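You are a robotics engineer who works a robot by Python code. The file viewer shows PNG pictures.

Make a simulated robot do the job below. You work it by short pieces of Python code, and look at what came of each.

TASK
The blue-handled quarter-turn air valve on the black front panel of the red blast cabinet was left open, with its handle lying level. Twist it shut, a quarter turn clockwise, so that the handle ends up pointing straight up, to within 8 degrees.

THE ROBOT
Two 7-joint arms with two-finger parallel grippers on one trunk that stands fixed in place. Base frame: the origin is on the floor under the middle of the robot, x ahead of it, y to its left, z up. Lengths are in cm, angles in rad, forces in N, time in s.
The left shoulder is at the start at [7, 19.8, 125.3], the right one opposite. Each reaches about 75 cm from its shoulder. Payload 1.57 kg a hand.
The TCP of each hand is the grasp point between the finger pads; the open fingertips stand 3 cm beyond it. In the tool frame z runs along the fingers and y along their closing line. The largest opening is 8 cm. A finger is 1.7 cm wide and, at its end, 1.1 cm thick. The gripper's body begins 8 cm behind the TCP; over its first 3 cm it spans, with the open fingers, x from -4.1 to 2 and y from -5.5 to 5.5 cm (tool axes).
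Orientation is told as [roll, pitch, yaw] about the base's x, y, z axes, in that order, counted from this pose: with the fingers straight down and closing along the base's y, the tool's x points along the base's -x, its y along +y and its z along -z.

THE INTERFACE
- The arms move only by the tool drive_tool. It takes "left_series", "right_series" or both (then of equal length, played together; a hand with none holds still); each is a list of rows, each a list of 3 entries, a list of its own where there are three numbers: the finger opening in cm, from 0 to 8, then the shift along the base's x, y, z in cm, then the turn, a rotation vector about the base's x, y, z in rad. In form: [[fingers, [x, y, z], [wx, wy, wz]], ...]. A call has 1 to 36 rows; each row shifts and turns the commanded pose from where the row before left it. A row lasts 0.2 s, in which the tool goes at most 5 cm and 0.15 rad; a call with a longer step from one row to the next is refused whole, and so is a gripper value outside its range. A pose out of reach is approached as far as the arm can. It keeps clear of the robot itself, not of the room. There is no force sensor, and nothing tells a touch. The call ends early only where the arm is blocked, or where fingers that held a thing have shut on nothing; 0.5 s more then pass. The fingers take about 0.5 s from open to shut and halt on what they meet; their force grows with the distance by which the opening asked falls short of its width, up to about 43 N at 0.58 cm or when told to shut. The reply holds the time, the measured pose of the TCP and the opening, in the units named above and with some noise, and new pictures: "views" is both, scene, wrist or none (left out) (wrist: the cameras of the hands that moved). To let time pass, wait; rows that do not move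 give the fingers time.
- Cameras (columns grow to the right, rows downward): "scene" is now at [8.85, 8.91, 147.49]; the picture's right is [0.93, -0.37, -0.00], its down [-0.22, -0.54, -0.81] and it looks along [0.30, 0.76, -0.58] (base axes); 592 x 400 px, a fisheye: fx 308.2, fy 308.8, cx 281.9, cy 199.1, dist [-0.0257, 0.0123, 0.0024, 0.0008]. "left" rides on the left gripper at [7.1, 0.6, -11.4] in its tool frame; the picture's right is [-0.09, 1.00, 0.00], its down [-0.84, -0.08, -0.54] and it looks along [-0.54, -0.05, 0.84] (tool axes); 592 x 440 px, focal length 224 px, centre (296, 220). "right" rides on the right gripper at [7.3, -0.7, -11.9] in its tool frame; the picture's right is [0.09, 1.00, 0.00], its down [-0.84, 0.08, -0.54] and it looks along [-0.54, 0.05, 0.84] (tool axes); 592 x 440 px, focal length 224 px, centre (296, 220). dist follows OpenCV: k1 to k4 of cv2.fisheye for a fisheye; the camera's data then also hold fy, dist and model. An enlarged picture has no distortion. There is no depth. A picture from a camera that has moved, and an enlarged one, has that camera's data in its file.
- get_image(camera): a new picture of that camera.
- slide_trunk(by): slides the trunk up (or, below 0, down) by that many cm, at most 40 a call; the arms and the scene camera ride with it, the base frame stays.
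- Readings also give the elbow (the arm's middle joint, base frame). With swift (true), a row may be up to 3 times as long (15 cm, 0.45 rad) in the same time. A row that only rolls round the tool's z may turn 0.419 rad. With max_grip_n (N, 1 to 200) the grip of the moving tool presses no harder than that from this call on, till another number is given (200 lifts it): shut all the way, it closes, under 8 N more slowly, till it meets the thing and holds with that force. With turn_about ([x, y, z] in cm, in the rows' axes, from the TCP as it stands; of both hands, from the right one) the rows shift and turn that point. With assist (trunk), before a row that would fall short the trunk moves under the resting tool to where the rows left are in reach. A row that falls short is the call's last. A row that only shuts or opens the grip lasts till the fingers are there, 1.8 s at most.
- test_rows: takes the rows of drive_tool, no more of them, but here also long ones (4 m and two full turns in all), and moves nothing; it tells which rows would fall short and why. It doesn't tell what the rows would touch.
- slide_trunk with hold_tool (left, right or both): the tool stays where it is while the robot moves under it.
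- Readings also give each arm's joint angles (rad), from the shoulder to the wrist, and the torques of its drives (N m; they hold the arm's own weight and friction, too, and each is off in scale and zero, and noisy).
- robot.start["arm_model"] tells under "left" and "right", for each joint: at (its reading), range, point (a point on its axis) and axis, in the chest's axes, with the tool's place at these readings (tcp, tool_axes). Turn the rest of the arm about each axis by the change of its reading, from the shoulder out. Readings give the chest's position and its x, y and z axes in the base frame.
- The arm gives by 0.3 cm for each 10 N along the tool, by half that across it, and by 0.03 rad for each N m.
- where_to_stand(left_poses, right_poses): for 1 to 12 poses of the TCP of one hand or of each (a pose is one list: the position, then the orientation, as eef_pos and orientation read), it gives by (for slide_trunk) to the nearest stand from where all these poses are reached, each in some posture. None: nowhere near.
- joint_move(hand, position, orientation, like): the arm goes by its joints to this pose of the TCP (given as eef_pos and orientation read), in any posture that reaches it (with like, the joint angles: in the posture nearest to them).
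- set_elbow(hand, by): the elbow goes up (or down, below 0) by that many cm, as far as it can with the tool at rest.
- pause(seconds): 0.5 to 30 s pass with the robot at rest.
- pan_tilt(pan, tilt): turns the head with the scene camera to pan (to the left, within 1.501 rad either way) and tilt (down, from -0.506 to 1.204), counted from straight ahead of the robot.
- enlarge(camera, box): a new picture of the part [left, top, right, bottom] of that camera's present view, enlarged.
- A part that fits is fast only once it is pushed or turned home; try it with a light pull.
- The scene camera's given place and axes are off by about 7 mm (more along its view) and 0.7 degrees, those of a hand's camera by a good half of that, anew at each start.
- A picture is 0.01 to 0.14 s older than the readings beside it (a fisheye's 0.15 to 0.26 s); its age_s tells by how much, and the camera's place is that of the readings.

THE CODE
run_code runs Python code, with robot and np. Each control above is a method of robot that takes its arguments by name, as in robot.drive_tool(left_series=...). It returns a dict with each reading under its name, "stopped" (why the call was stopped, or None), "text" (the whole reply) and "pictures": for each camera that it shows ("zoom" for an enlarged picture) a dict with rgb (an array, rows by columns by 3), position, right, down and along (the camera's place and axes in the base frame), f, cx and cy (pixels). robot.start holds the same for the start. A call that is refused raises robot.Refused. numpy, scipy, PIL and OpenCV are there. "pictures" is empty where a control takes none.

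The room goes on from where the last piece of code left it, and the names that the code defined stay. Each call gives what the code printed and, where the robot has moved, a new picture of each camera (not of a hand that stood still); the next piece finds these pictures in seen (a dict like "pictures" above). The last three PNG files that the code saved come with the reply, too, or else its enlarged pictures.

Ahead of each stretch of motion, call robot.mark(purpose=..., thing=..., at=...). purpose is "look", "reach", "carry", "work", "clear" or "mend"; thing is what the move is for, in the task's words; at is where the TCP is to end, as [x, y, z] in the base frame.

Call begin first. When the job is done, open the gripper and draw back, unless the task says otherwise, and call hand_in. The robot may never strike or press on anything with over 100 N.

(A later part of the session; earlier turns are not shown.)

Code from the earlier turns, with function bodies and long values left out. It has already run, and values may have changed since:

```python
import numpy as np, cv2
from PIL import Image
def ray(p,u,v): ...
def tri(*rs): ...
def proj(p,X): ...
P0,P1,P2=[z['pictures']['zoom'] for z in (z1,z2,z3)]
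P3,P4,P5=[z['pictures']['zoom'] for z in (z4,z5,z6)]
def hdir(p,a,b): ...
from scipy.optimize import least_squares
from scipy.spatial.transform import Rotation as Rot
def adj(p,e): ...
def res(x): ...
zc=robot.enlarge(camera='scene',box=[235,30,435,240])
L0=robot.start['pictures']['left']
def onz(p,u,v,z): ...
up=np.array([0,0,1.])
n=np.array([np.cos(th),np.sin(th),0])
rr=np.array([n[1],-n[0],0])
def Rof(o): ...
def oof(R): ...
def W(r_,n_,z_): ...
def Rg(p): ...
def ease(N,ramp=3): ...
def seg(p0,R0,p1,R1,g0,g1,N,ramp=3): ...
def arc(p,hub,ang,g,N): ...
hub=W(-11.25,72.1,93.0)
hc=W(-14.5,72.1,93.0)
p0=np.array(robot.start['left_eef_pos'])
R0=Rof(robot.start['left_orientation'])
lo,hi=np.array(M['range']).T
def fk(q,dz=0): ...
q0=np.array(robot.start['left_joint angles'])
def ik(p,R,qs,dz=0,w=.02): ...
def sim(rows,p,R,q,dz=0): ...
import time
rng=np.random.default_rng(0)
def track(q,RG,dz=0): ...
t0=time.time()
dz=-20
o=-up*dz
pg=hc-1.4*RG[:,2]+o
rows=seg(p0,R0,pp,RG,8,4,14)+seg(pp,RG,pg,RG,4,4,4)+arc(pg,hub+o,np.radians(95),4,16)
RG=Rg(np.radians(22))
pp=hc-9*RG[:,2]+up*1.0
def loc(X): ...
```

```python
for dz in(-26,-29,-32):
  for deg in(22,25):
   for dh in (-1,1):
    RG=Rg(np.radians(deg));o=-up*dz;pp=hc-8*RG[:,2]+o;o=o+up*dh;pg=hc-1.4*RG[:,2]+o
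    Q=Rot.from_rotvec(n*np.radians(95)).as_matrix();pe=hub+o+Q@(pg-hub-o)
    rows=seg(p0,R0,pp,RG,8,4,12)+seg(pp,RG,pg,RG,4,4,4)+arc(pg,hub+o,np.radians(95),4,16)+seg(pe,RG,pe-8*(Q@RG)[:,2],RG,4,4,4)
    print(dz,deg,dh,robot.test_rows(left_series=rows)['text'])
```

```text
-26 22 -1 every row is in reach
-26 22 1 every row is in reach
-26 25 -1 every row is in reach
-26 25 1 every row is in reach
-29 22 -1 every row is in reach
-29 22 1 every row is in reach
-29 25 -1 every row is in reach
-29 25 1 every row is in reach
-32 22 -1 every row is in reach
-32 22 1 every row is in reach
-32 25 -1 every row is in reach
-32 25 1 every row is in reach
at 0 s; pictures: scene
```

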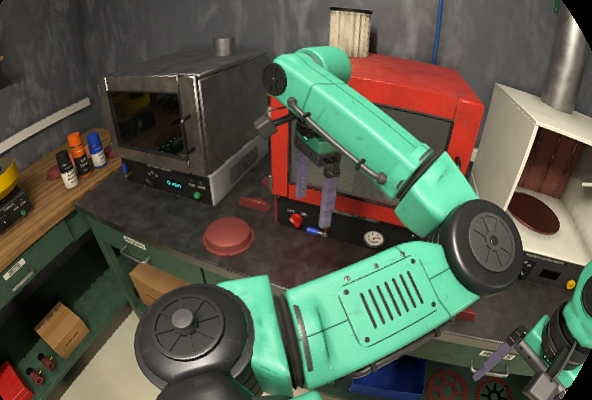

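```python
RG=Rg(np.radians(23));pp=hc-8.5*RG[:,2]+up*.5
robot.mark(purpose='reach',thing='blue handle of the air valve',at=[float(v) for v in pp])
r=robot.drive_tool(left_series=seg(p0,R0,pp+27*up,RG,8,4,13))
print(r['text'])
if r['stopped'] is None and np.linalg.norm(np.array(r['left_eef_pos'])-pp-27*up)<1:
    r=robot.slide_trunk(by=-27);print(r['text'])
```

```text
clock: 3.7
left_eef_pos: [34.55, 56.03, 124.01]
left_orientation: [1.168, 0.002, -0.777]
left_finger_gap: 4.02
left_joint angles: [1.309, -0.187, 1.375, 2.407, 2.777, 1.522, 0.333]
left_joint torques: [8.34, 1.4, -4.46, -0.03, 1.12, -0.25, 0.01]
left_elbow: [31.14, 17.64, 119.25]
right_eef_pos: [38.93, 3.67, 111.9]
right_orientation: [-0.001, 0.0, -0.002]
right_finger_gap: 8.01
right_joint angles: [1.662, 0.269, -1.428, 1.475, -1.501, 1.747, -1.923]
right_joint torques: [15.56, 0.21, 6.51, -0.47, 0.78, 0.0, -0.08]
right_elbow: [31.85, -23.91, 127.87]
left joints allow a turn about the tool's z of: [3.491, -4.014]
trunk travel left (down, up): [-82.6, 11.4]
chest position: [0.36, 0.2, 125.24]
chest axes: [[1.0, 0.0, -0.0025], [0.0, 1.0, -0.0009], [0.0025, 0.0009, 1.0]]
head pan, tilt: [1.196, 0.621]
clock: 7.7
left_eef_pos: [34.62, 55.91, 96.94]
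left_orientation: [1.17, 0.001, -0.777]
left_finger_gap: 4.02
left_joint angles: [1.306, -0.185, 1.372, 2.405, 2.779, 1.524, 0.339]
left_joint torques: [7.42, 1.3, -4.07, -0.16, 1.2, -0.37, -0.03]
left_elbow: [31.15, 17.99, 92.36]
right_eef_pos: [38.74, 3.47, 84.83]
right_orientation: [-0.001, 0.0, -0.002]
right_finger_gap: 8.01
right_joint angles: [1.656, 0.271, -1.419, 1.475, -1.506, 1.751, -1.923]
right_joint torques: [14.99, 0.18, 6.24, -0.46, 0.7, -0.11, -0.08]
right_elbow: [31.57, -23.88, 100.94]
trunk travel left (down, up): [-55.6, 38.4]
chest position: [0.32, 0.05, 98.39]
chest axes: [[1.0, 0.0, -0.0024], [0.0, 1.0, -0.0009], [0.0024, 0.0009, 1.0]]
head pan, tilt: [1.196, 0.621]
at 8 s; pictures: scene, right, left
```

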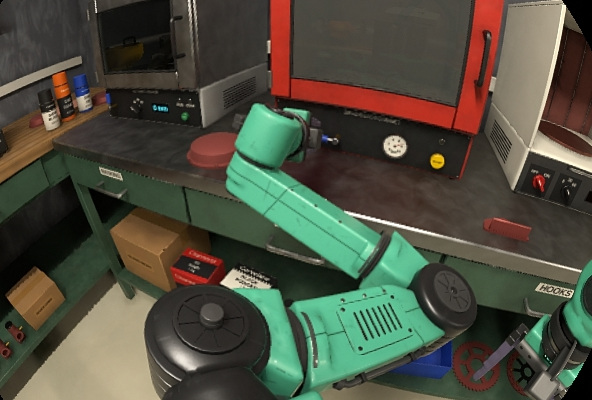

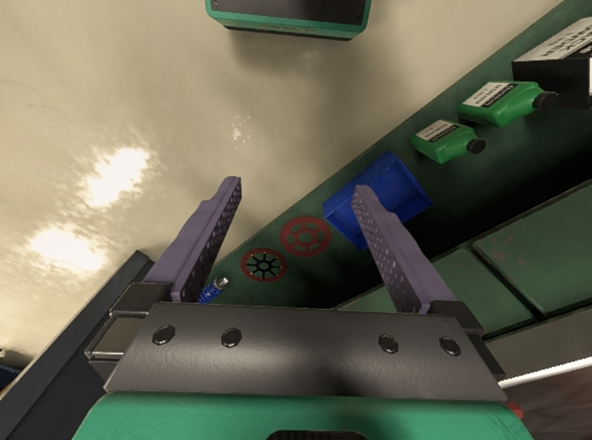

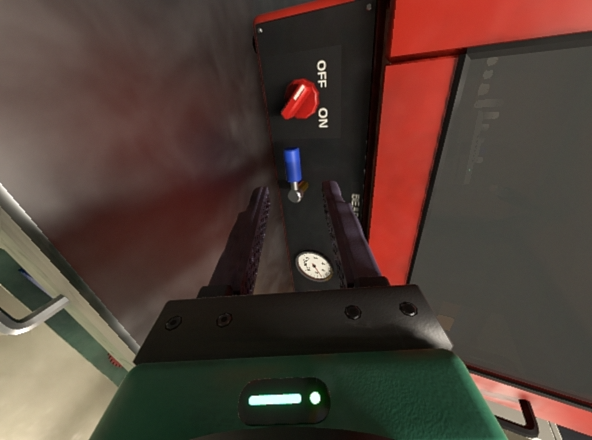

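```python
r1=r
def zoom(cam,box,i):
    p=robot.enlarge(camera=cam,box=box)['pictures']['zoom'];Image.fromarray(p['rgb']).save(f'z{i}.png');return p
P6=zoom('left',[245,138,345,212],0)
P7=zoom('scene',[300,105,380,175],1)
P8=zoom('left',[235,0,415,135],2)
L1=seen['left'];S1=seen['scene']
```

```text
at 8 s; pictures: z0.png, z1.png, z2.png
```

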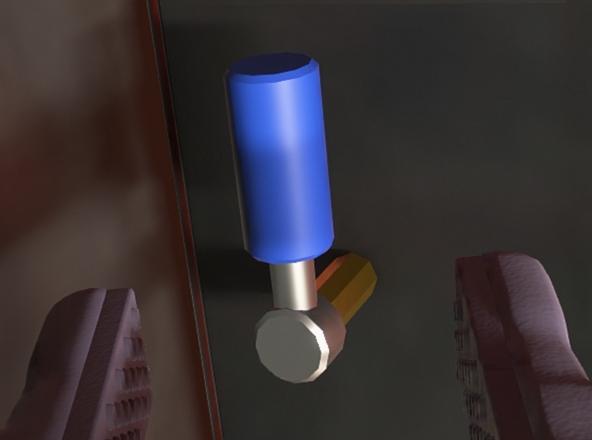

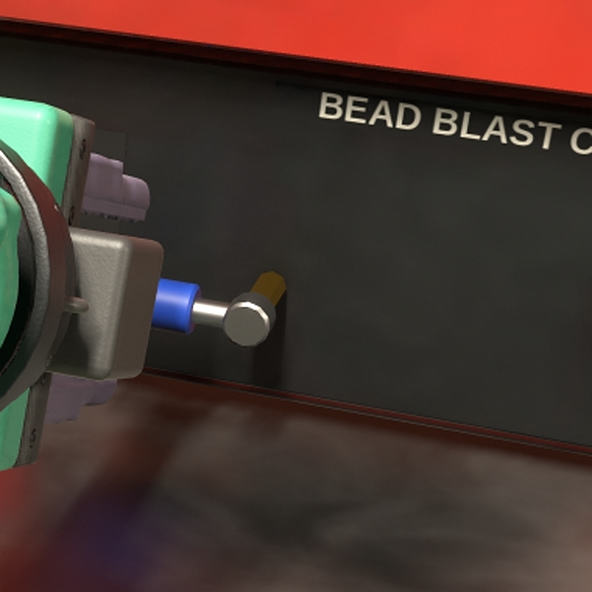

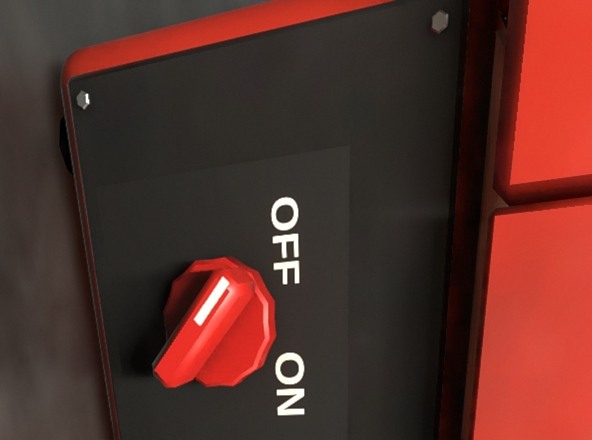

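```python
P9=zoom('left',[235,170,375,290],0)
P10=zoom('scene',[372,105,472,195],1)
```

```text
at 8 s; pictures: z0.png, z1.png
```

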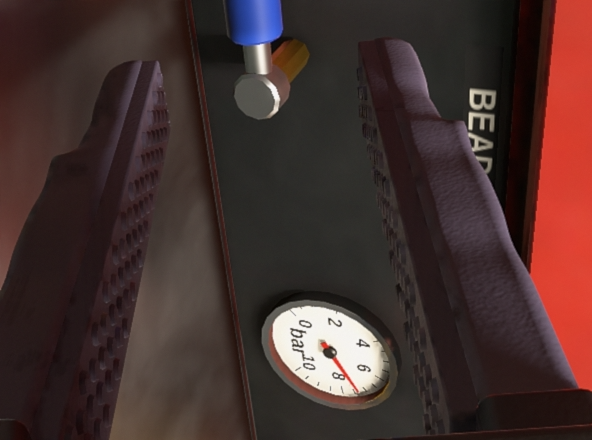

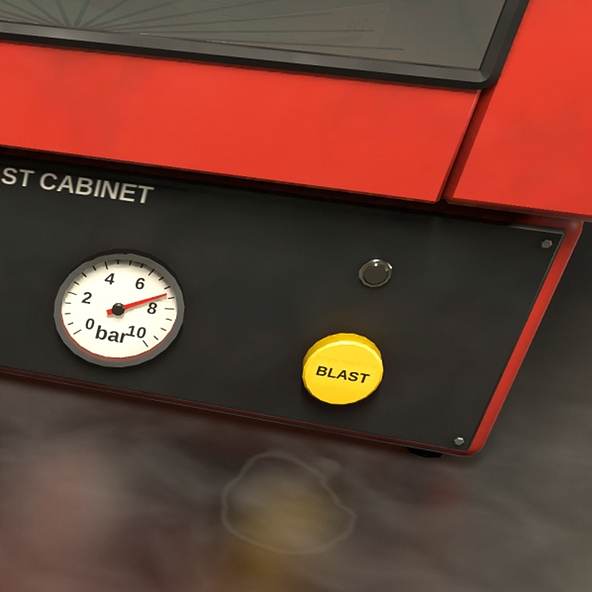

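```python
obs={'hub':[('s0',P0,351,358),('l0',P1,124,305),('l1',P6,289,347),('s1',P7,246,326)],
'blueout':[('s0',P0,241,320),('l0',P1,250,207),('l1',P6,271,64)],
'screwL':[('s0',P0,54,281),('l0',P1,517,3),('l1',P8,83,100)],
'screwLT':[('s0',P0,54,111),('l1',P8,440,21)],
'ON':[('s0',P0,216,222),('l0',P1,402,242),('l1',P8,290,385)],
'OFF':[('s0',P0,137,202),('l0',P1,512,153),('l1',P8,286,243)],
'gauge':[('s0',P3,234,306),('r0',P4,506,165),('l0',P5,358,148),('l1',P9,329,352),('s1',P10,118,309)],
'lamp':[('s0',P3,521,305),('r0',P4,350,305),('l0',P5,197,355),('s1',P10,375,273)],
'blast':[('r0',P4,281,234),('l0',P5,175,263),('s1',P10,342,374)],
'screwR':[('r0',P4,155,253),('l0',P5,108,299),('s1',P10,459,441)],
'screwRT':[('r0',P4,267,386),('s1',P10,547,244)]}
names=list(obs);views=['s0','s1','l0','l1','r0']
X0=np.array([tri(*[ray(p,u,v) for c,p,u,v in obs[k]])[0] for k in names])
def adjc(p,e):
    B=np.c_[p['right'],p['down'],p['along']];return adj(p,np.r_[B@e[:3],B@e[3:]])
pt=np.array(r1['left_eef_pos']);Rt=Rof(r1['left_orientation'])
def res(x):
    E=dict(zip('slr',x[:18].reshape(3,6)));V=dict(zip(views,x[18:48].reshape(5,6)));th,d,fx=x[48:51];X=dict(zip(names,x[51:].reshape(-1,3)))
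    r=[]
    for c,s in zip('slr',(1,.55,.55)):r+=list(E[c][:3]/(np.array([.45,.45,.8])*s))+list(E[c][3:]/(.009*s))
    for v in views:r+=list(V[v][:3]/.08)+list(V[v][3:]/.002)
    for k in names:
        for c,p,u,v in obs[k]:r+=list((proj(adjc(p,E[c[0]]+V[c]),X[k])-[u,v])/1.5)
    for sg,uv in((-1,(133,289)),(1,(456,258))):r+=list((proj(adjc(P6,E['l']),pt+Rt@[fx,sg*2.01,3])-uv)/6)
    r.append((fx-.65)/.2)
    n=np.array([np.cos(th),np.sin(th),0])
    for k,o in(('screwL',.1),('screwR',.1),('screwLT',.1),('screwRT',.1),('ON',0),('OFF',0)): r.append((X[k]@n+o-d)/.06)
    r+=[(X['screwL'][2]-X['screwR'][2])/.03,(X['screwLT'][2]-X['screwRT'][2])/.03,(X['ON'][2]-X['OFF'][2])/.05]
    return r
s=least_squares(res,np.r_[np.zeros(48),.79,74,.7,X0.ravel()])
print(s.cost,s.x[:18].reshape(3,6)*[1,1,1,57,57,57],np.degrees(s.x[48]),s.x[49:51])
sd=np.sqrt(np.diag(np.linalg.inv(s.jac.T@s.jac)));print(sd[48:54])
th=s.x[48];n=np.array([np.cos(th),np.sin(th),0]);rr=np.array([n[1],-n[0],0])
XX=dict(zip(names,s.x[51:].reshape(-1,3)));EE=dict(zip('slr',s.x[:18].reshape(3,6)))
for k,X in XX.items():print(k,X,loc(X))
print('raw LL',loc(tri(ray(P1,124,305),ray(P6,289,347))[0]))
print('tcp',loc(pt))
c=adjc(P6,EE['l']);print('diam',96/c['f']*((XX['blueout']-c['position'])@c['along']),74/c['f']*((XX['hub']-c['position'])@c['along']))
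def onn(p,u,v,d):
    o,e=ray(p,u,v);return o+e*(d-o@n)/(e@n)
print('blue inner',loc(onn(c,291,247,XX['blueout']@n)),'stem base',loc(onn(c,354,276,s.x[49])))
```

```text
17.02202989112831 [[ 0.42  0.01 -0.16  0.07  0.94  0.16]
 [ 0.05  0.27 -1.08  0.16 -0.09  0.19]
 [-0.1   0.29  0.36 -0.18 -0.17  0.41]] 45.17145966589075 [75.52  0.75]
[0.   0.18 0.14 0.2  0.12 0.14]
hub [42.56 59.41 92.94] [-11.7   72.14  92.94]
blueout [39.36 63.21 92.96] [-16.65  72.58  92.96]
screwL [34.51 72.03 89.77] [-26.3   75.41  89.77]
screwLT [34.49 72.05 99.21] [-26.33  75.42  99.21]
ON [39.86 66.84 95.41] [-18.85  75.51  95.41]
OFF [37.29 69.41 95.41] [-22.49  75.52  95.41]
gauge [53.82 52.48 93.49] [ 1.18 75.16 93.49]
lamp [61.01 45.63 96.95] [11.1  75.37 96.95]
blast [60.36 44.99 92.47] [11.09 74.46 92.47]
screwR [65.07 41.66 89.76] [16.78 75.42 89.76]
screwRT [65.07 41.66 99.21] [16.78 75.41 99.21]
raw LL [-11.73  71.76  93.03]
tcp [-14.86  64.06  96.94]
diam 1.5741922148296452 1.3425123881167917
blue inner [-13.41  72.58  93.01] stem base [-11.56  75.52  92.93]
at 8 s; pictures: none, as the robot has not moved
```

```python
hub=W(-11.68,72.5,92.96);hc=W(-15.1,72.5,92.96)
RG=Rg(np.radians(23));pg=hc-1.6*RG[:,2]
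rows=seg(pt,Rt,pg,RG,4,3.2,6,2)
print(robot.test_rows(left_series=rows+arc(pg,hub,np.radians(92),3.2,18))['text'])
robot.mark(purpose='reach',thing='blue handle of the air valve',at=[float(v) for v in pg])
r=robot.drive_tool(left_series=rows+[[0,[0,0,0],[0,0,0]]],max_grip_n=25)
print(r['text'],pg)
P11=zoom('left',[225,140,375,252],0)
P12=zoom('scene',[290,100,370,170],1)
```

```text
every row is in reach
clock: 10.1
left_eef_pos: [39.29, 61.07, 93.62]
left_orientation: [1.172, 0.003, -0.779]
left_finger_gap: 1.55
left_joint angles: [1.285, -0.091, 1.463, 2.11, 2.862, 1.314, 0.353]
left_joint torques: [8.67, 1.78, -4.27, 1.39, 0.71, -0.15, -0.07]
left_elbow: [31.3, 20.37, 91.59]
right_eef_pos: [38.83, 3.56, 84.99]
right_orientation: [-0.001, 0.002, -0.002]
right_finger_gap: 8.01
right_joint angles: [1.655, 0.271, -1.421, 1.475, -1.508, 1.751, -1.923]
right_joint torques: [15.75, 0.61, 6.72, -0.26, 0.78, 0.03, -0.07]
right_elbow: [31.72, -24.07, 100.98]
left joints allow a turn about the tool's z of: [3.316, -4.014]
trunk travel left (down, up): [-55.6, 38.4]
chest position: [0.36, 0.09, 98.4]
chest axes: [[1.0, -0.0001, -0.0028], [0.0001, 1.0, -0.0014], [0.0028, 0.0014, 1.0]]
head pan, tilt: [1.196, 0.621] [39.36 61.02 93.59]
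at 10 s; pictures: scene, left, z0.png, z1.png
```

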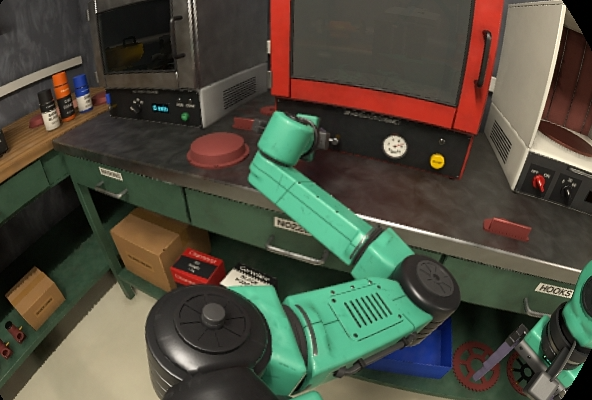

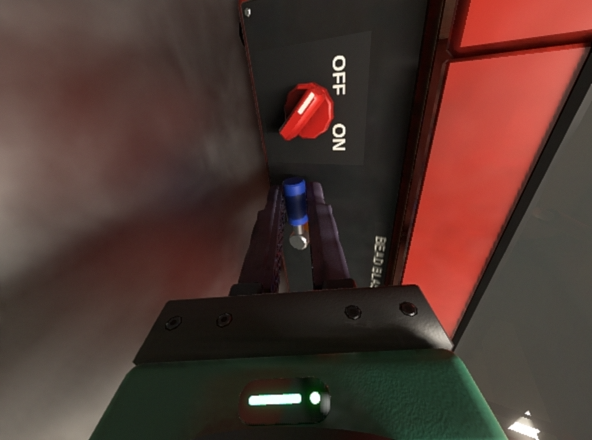

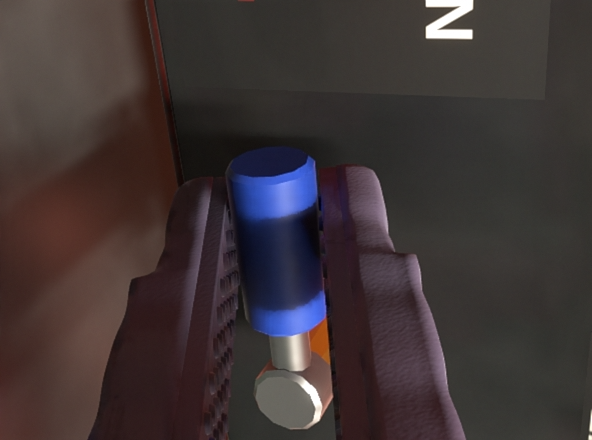

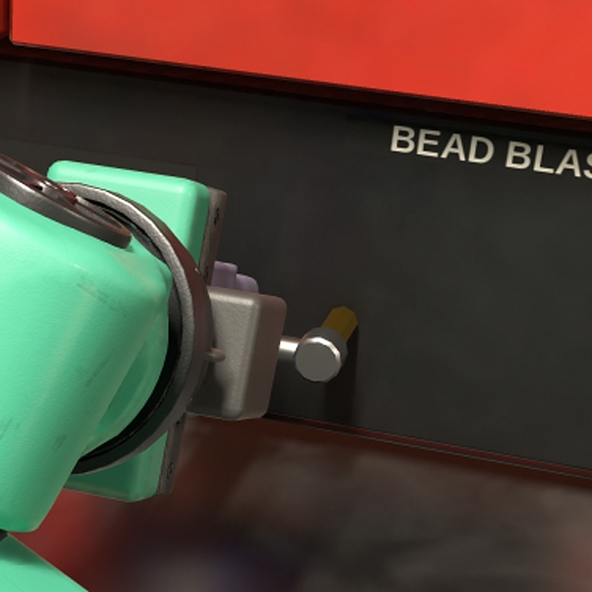

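```python
r2=r;q2=np.array(r['left_joint angles'])
def line2d(*rs):
    A=[];b=[]
    for o,d in rs:
        m=np.array([-d[2],d@n]);m/=np.linalg.norm(m);A.append(m);b.append(m@[o@n,o[2]])
    return np.linalg.lstsq(np.array(A),np.array(b),rcond=None)[0]
print('bench edge n,z',line2d(ray(adjc(L0,EE['l']),330,105),ray(adjc(L1,EE['l']),70,268)))
PC=zc['pictures']['zoom']
def ax6(q,dz):
    a,b,P=fk(q,dz);q_=q.copy();q_[5]+=.01;return P[5],Rot.from_matrix(fk(q_,dz)[1]@b.T).as_rotvec()/.01
w,a=ax6(q0,0);X,e=tri((w,a),ray(PC,114,196));off=(X-w)@a;print('disc offset',off,e,'radius',50/PC['f']*np.linalg.norm(X-PC['position']))
rowsT=arc(pg,hub,np.radians(90),0,18)
q=q2.copy();p=pg.copy();R=RG.copy()
for row in rowsT:
    p=p+row[1];R=Rot.from_rotvec(row[2]).as_matrix()@R;q,e=ik(p,R,q,-26.85);w,a=ax6(q,-26.85)
    print(q,round(e,3),loc(w),loc(w+a*off),loc(a),loc(fk(q,-26.85)[2][3]))
print(robot.test_rows(left_series=rowsT)['text'])
c=adjc(P11,EE['l']);print(proj(c,XX['hub']),proj(c,XX['blueout']))
```

```text
bench edge n,z [53.89 96.34]
disc offset 9.771189698679457 [0.05, 0.05] radius 2.4862173492785122
[ 1.27 -0.1   1.46  2.1   2.86  1.3   0.35] 0.0 [-14.89  51.69 101.86] [-18.4   48.1   93.48] [-0.36 -0.37 -0.86] [ 7.84 36.34 91.36]
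[ 1.25 -0.11  1.43  2.11  2.85  1.28  0.32] 0.0 [-14.37  51.69 102.03] [-18.16  48.07  93.79] [-0.39 -0.37 -0.84] [ 7.9  36.09 90.92]
[ 1.22 -0.12  1.4   2.12  2.84  1.25  0.29] 0.0 [-13.53  51.69 102.24] [-17.76  48.03  94.23] [-0.43 -0.37 -0.82] [ 7.97 35.68 90.2 ]
[ 1.18 -0.13  1.36  2.12  2.82  1.21  0.25] 0.0 [-12.57  51.69 102.38] [-17.28  48.    94.66] [-0.48 -0.38 -0.79] [ 8.01 35.22 89.39]
[ 1.14 -0.14  1.32  2.13  2.8   1.18  0.21] 0.0 [-11.61  51.69 102.42] [-16.77  47.96  95.01] [-0.53 -0.38 -0.76] [ 8.   34.73 88.55]
[ 1.1  -0.15  1.28  2.14  2.79  1.14  0.17] 0.0 [-10.65  51.69 102.37] [-16.24  47.93  95.29] [-0.57 -0.38 -0.72] [ 7.94 34.24 87.71]
[ 1.06 -0.16  1.25  2.14  2.77  1.1   0.14] 0.0 [ -9.7   51.69 102.21] [-15.71  47.91  95.5 ] [-0.62 -0.39 -0.69] [ 7.82 33.73 86.85]
[ 1.01 -0.17  1.21  2.15  2.76  1.06  0.1 ] 0.0 [ -8.76  51.69 101.96] [-15.17  47.89  95.64] [-0.66 -0.39 -0.65] [ 7.64 33.21 85.98]
[ 0.97 -0.18  1.18  2.15  2.74  1.02  0.06] 0.0 [ -7.86  51.69 101.62] [-14.65  47.88  95.71] [-0.69 -0.39 -0.6 ] [ 7.4  32.7  85.11]
[ 0.92 -0.18  1.14  2.15  2.73  0.98  0.03] 0.0 [ -7.    51.69 101.18] [-14.14  47.88  95.71] [-0.73 -0.39 -0.56] [ 7.08 32.18 84.23]
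[ 0.88 -0.19  1.11  2.15  2.72  0.94 -0.01] 0.0 [ -6.19  51.69 100.66] [-13.65  47.88  95.65] [-0.76 -0.39 -0.51] [ 6.7  31.66 83.35]
[ 0.83 -0.19  1.08  2.15  2.7   0.9  -0.05] 0.0 [ -5.43  51.69 100.06] [-13.2   47.88  95.53] [-0.8  -0.39 -0.46] [ 6.24 31.14 82.48]
[ 0.78 -0.18  1.05  2.15  2.69  0.85 -0.08] 0.0 [-4.74 51.69 99.39] [-12.79  47.89  95.36] [-0.82 -0.39 -0.41] [ 5.7  30.64 81.63]
[ 0.73 -0.18  1.02  2.15  2.68  0.81 -0.12] 0.0 [-4.12 51.69 98.65] [-12.42  47.9   95.14] [-0.85 -0.39 -0.36] [ 5.09 30.15 80.79]
[ 0.68 -0.17  0.99  2.15  2.67  0.77 -0.15] 0.0 [-3.58 51.69 97.85] [-12.09  47.92  94.89] [-0.87 -0.39 -0.3 ] [ 4.39 29.67 79.97]
[ 0.64 -0.16  0.97  2.15  2.66  0.74 -0.18] 0.0 [-3.17 51.69 97.09] [-11.85  47.94  94.63] [-0.89 -0.38 -0.25] [ 3.7  29.25 79.26]
[ 0.61 -0.16  0.95  2.15  2.65  0.72 -0.2 ] 0.0 [-2.94 51.69 96.59] [-11.71  47.95  94.46] [-0.9  -0.38 -0.22] [ 3.23 29.   78.82]
[ 0.6  -0.15  0.95  2.15  2.65  0.71 -0.21] 0.0 [-2.86 51.69 96.38] [-11.66  47.96  94.38] [-0.9  -0.38 -0.2 ] [ 3.03 28.89 78.65]
every row is in reach
[286.51 400.62] [270.36 161.37]
at 10 s; pictures: scene
```

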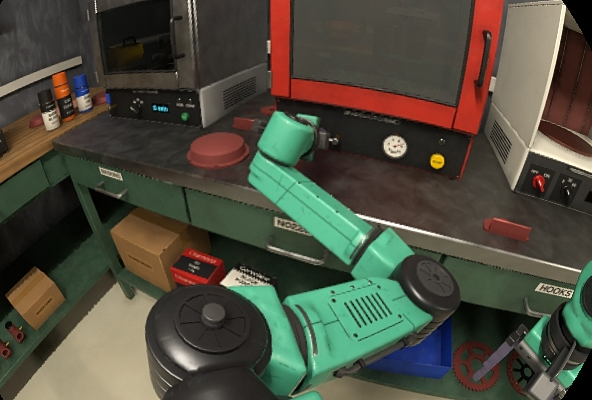

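```python
ang=np.radians(90.5);Q=Rot.from_rotvec(n*ang).as_matrix();pe=hub+Q@(pg-hub);RE=Q@RG
robot.mark(purpose='work',thing='blue handle of the air valve',at=[float(v) for v in pe])
r=robot.drive_tool(left_series=arc(pg,hub,ang,0,18))
print(r['text'],pe)
print('rot err',np.degrees(Rot.from_matrix(Rof(r['left_orientation'])@RE.T).as_rotvec()))
P13=zoom('left',[225,140,375,252],0)
P14=zoom('scene',[295,95,375,165],1)
```

```text
clock: 14.5
left_eef_pos: [42.16, 58.09, 96.43]
left_orientation: [-2.164, 1.565, 2.171]
left_finger_gap: 1.55
left_joint angles: [0.59, -0.141, 0.941, 2.154, 2.653, 0.717, -0.201]
left_joint torques: [8.29, 3.76, -2.64, 2.64, 0.69, -0.63, -0.09]
left_elbow: [22.32, 18.34, 78.73]
right_eef_pos: [38.81, 3.52, 85.0]
right_orientation: [-0.001, 0.0, -0.002]
right_finger_gap: 8.01
right_joint angles: [1.655, 0.271, -1.421, 1.473, -1.508, 1.751, -1.925]
right_joint torques: [15.72, 0.25, 6.58, -0.43, 0.79, -0.01, -0.09]
right_elbow: [31.67, -23.64, 100.87]
left joints allow a turn about the tool's z of: [3.84, -3.665]
trunk travel left (down, up): [-55.6, 38.4]
chest position: [0.3, 0.04, 98.4]
chest axes: [[1.0, 0.0, -0.0022], [0.0, 1.0, -0.0008], [0.0022, 0.0008, 1.0]]
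head pan, tilt: [1.196, 0.621] [42.25 58.15 96.37]
rot err [-0.08 -0.17  0.21]
at 15 s; pictures: scene, left, z0.png, z1.png
```

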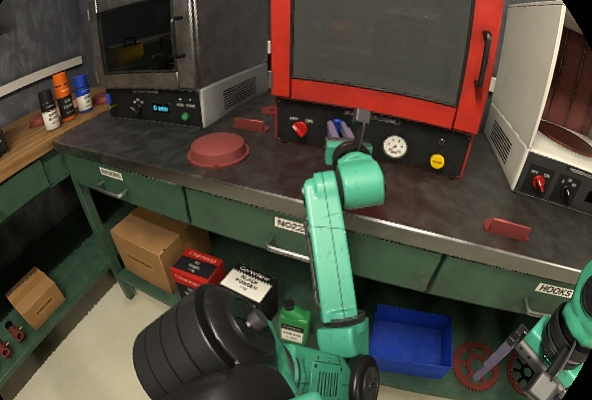

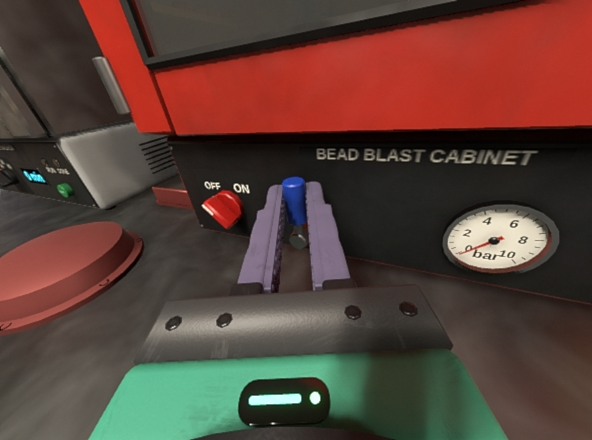

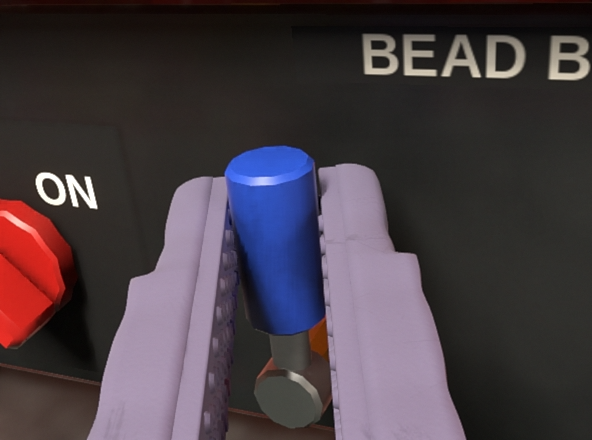

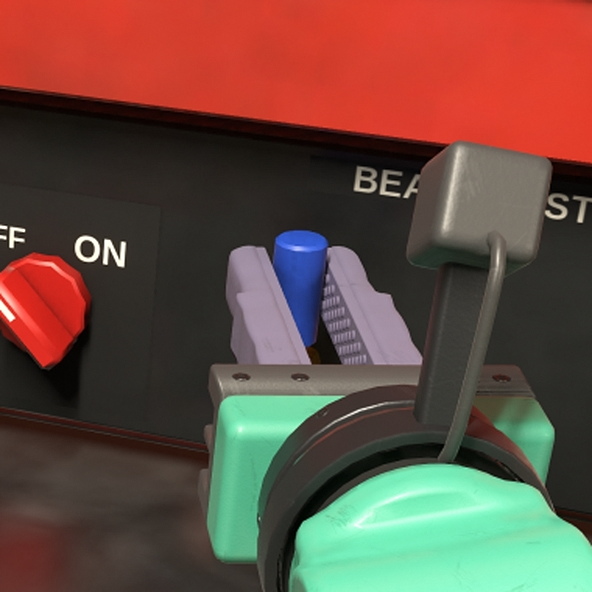

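```python
pb=pe-10*RE[:,2]
rows=[[3.2,[0,0,0],[0,0,0]]]+seg(pe,RE,pb,RE,3.2,8,6,2)
t=robot.test_rows(left_series=rows)['text'];print(t)
if 'every row' in t:
    robot.mark(purpose='clear',thing='blue handle of the air valve',at=[float(v) for v in pb])
    r=robot.drive_tool(left_series=rows);print(r['text'])
    P15=zoom('left',[245,130,345,204],0)
    P16=zoom('scene',[285,95,365,165],1)
```

```text
every row is in reach
clock: 17.5
left_eef_pos: [38.4, 48.99, 96.38]
left_orientation: [-1.62, 1.565, 2.713]
left_finger_gap: 7.94
left_joint angles: [-0.023, 0.454, 0.524, 2.512, 2.566, 1.456, 0.55]
left_joint torques: [5.3, 5.07, 3.18, 2.57, -0.28, -0.81, -0.09]
left_elbow: [8.86, 31.8, 76.2]
right_eef_pos: [38.82, 3.54, 84.99]
right_orientation: [-0.001, 0.0, -0.002]
right_finger_gap: 8.01
right_joint angles: [1.656, 0.269, -1.421, 1.471, -1.506, 1.751, -1.925]
right_joint torques: [15.82, -0.15, 6.44, -0.43, 0.79, 0.02, -0.04]
right_elbow: [31.67, -23.64, 100.87]
left joints allow a turn about the tool's z of: [4.014, -2.443]
trunk travel left (down, up): [-55.6, 38.4]
chest position: [0.17, 0.14, 98.32]
chest axes: [[1.0, 0.0, -0.0021], [0.0, 1.0, -0.0011], [0.0021, 0.0011, 1.0]]
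head pan, tilt: [1.196, 0.621]
at 17 s; pictures: scene, left, z0.png, z1.png
```

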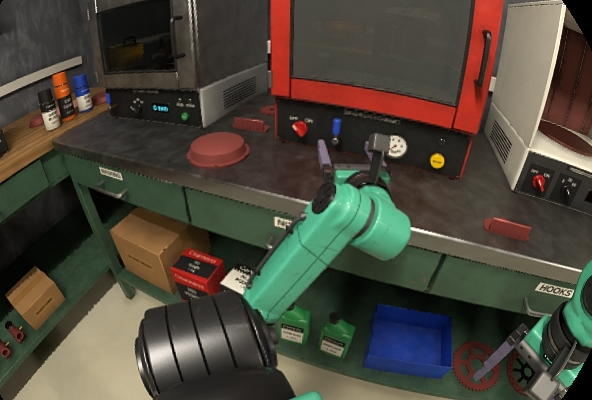

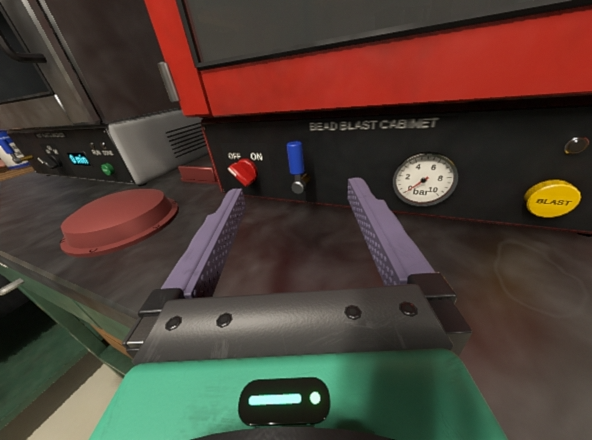

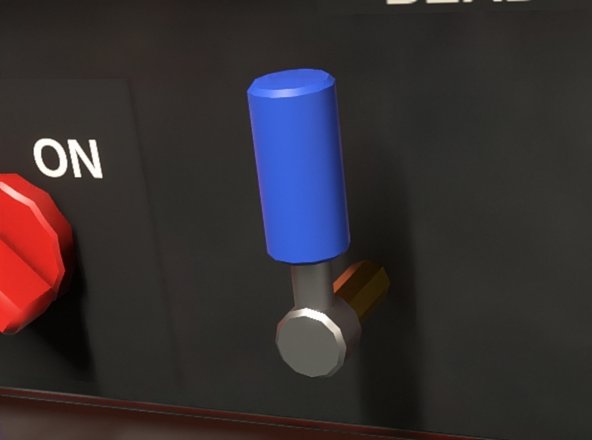

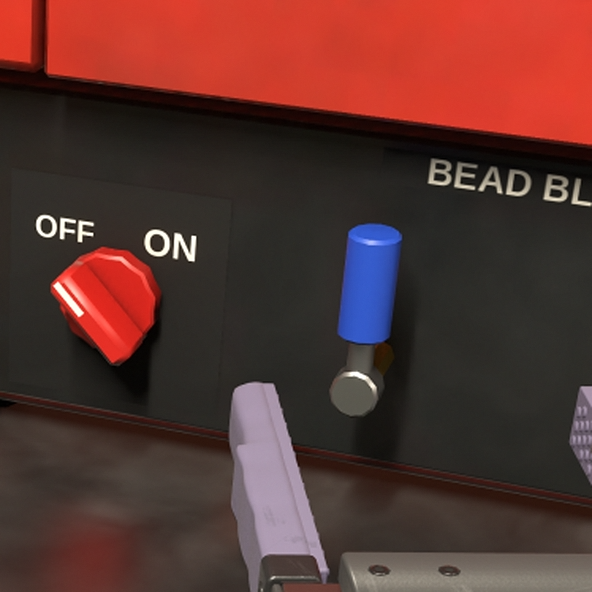

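```python
for nm,c,a,b in(('left',adjc(P15,EE['l']),(291,79),(313,300)),('scene',adjc(P16,EE['s']),(375,232),(359,365))):
    A,B=loc(onn(c,*a,72.58)),loc(onn(c,*b,72.58));print(nm,A,B,np.degrees(np.arctan2(A[0]-B[0],A[2]-B[2])))
```

```text
left [-12.02  72.58  97.8 ] [-12.05  72.58  93.57] 0.4293198323613359
scene [-11.8   72.58  97.83] [-11.81  72.58  93.64] 0.09487530602428523
at 17 s; pictures: none, as the robot has not moved
```

Request:
hand_in()

```text
Handed in.
```

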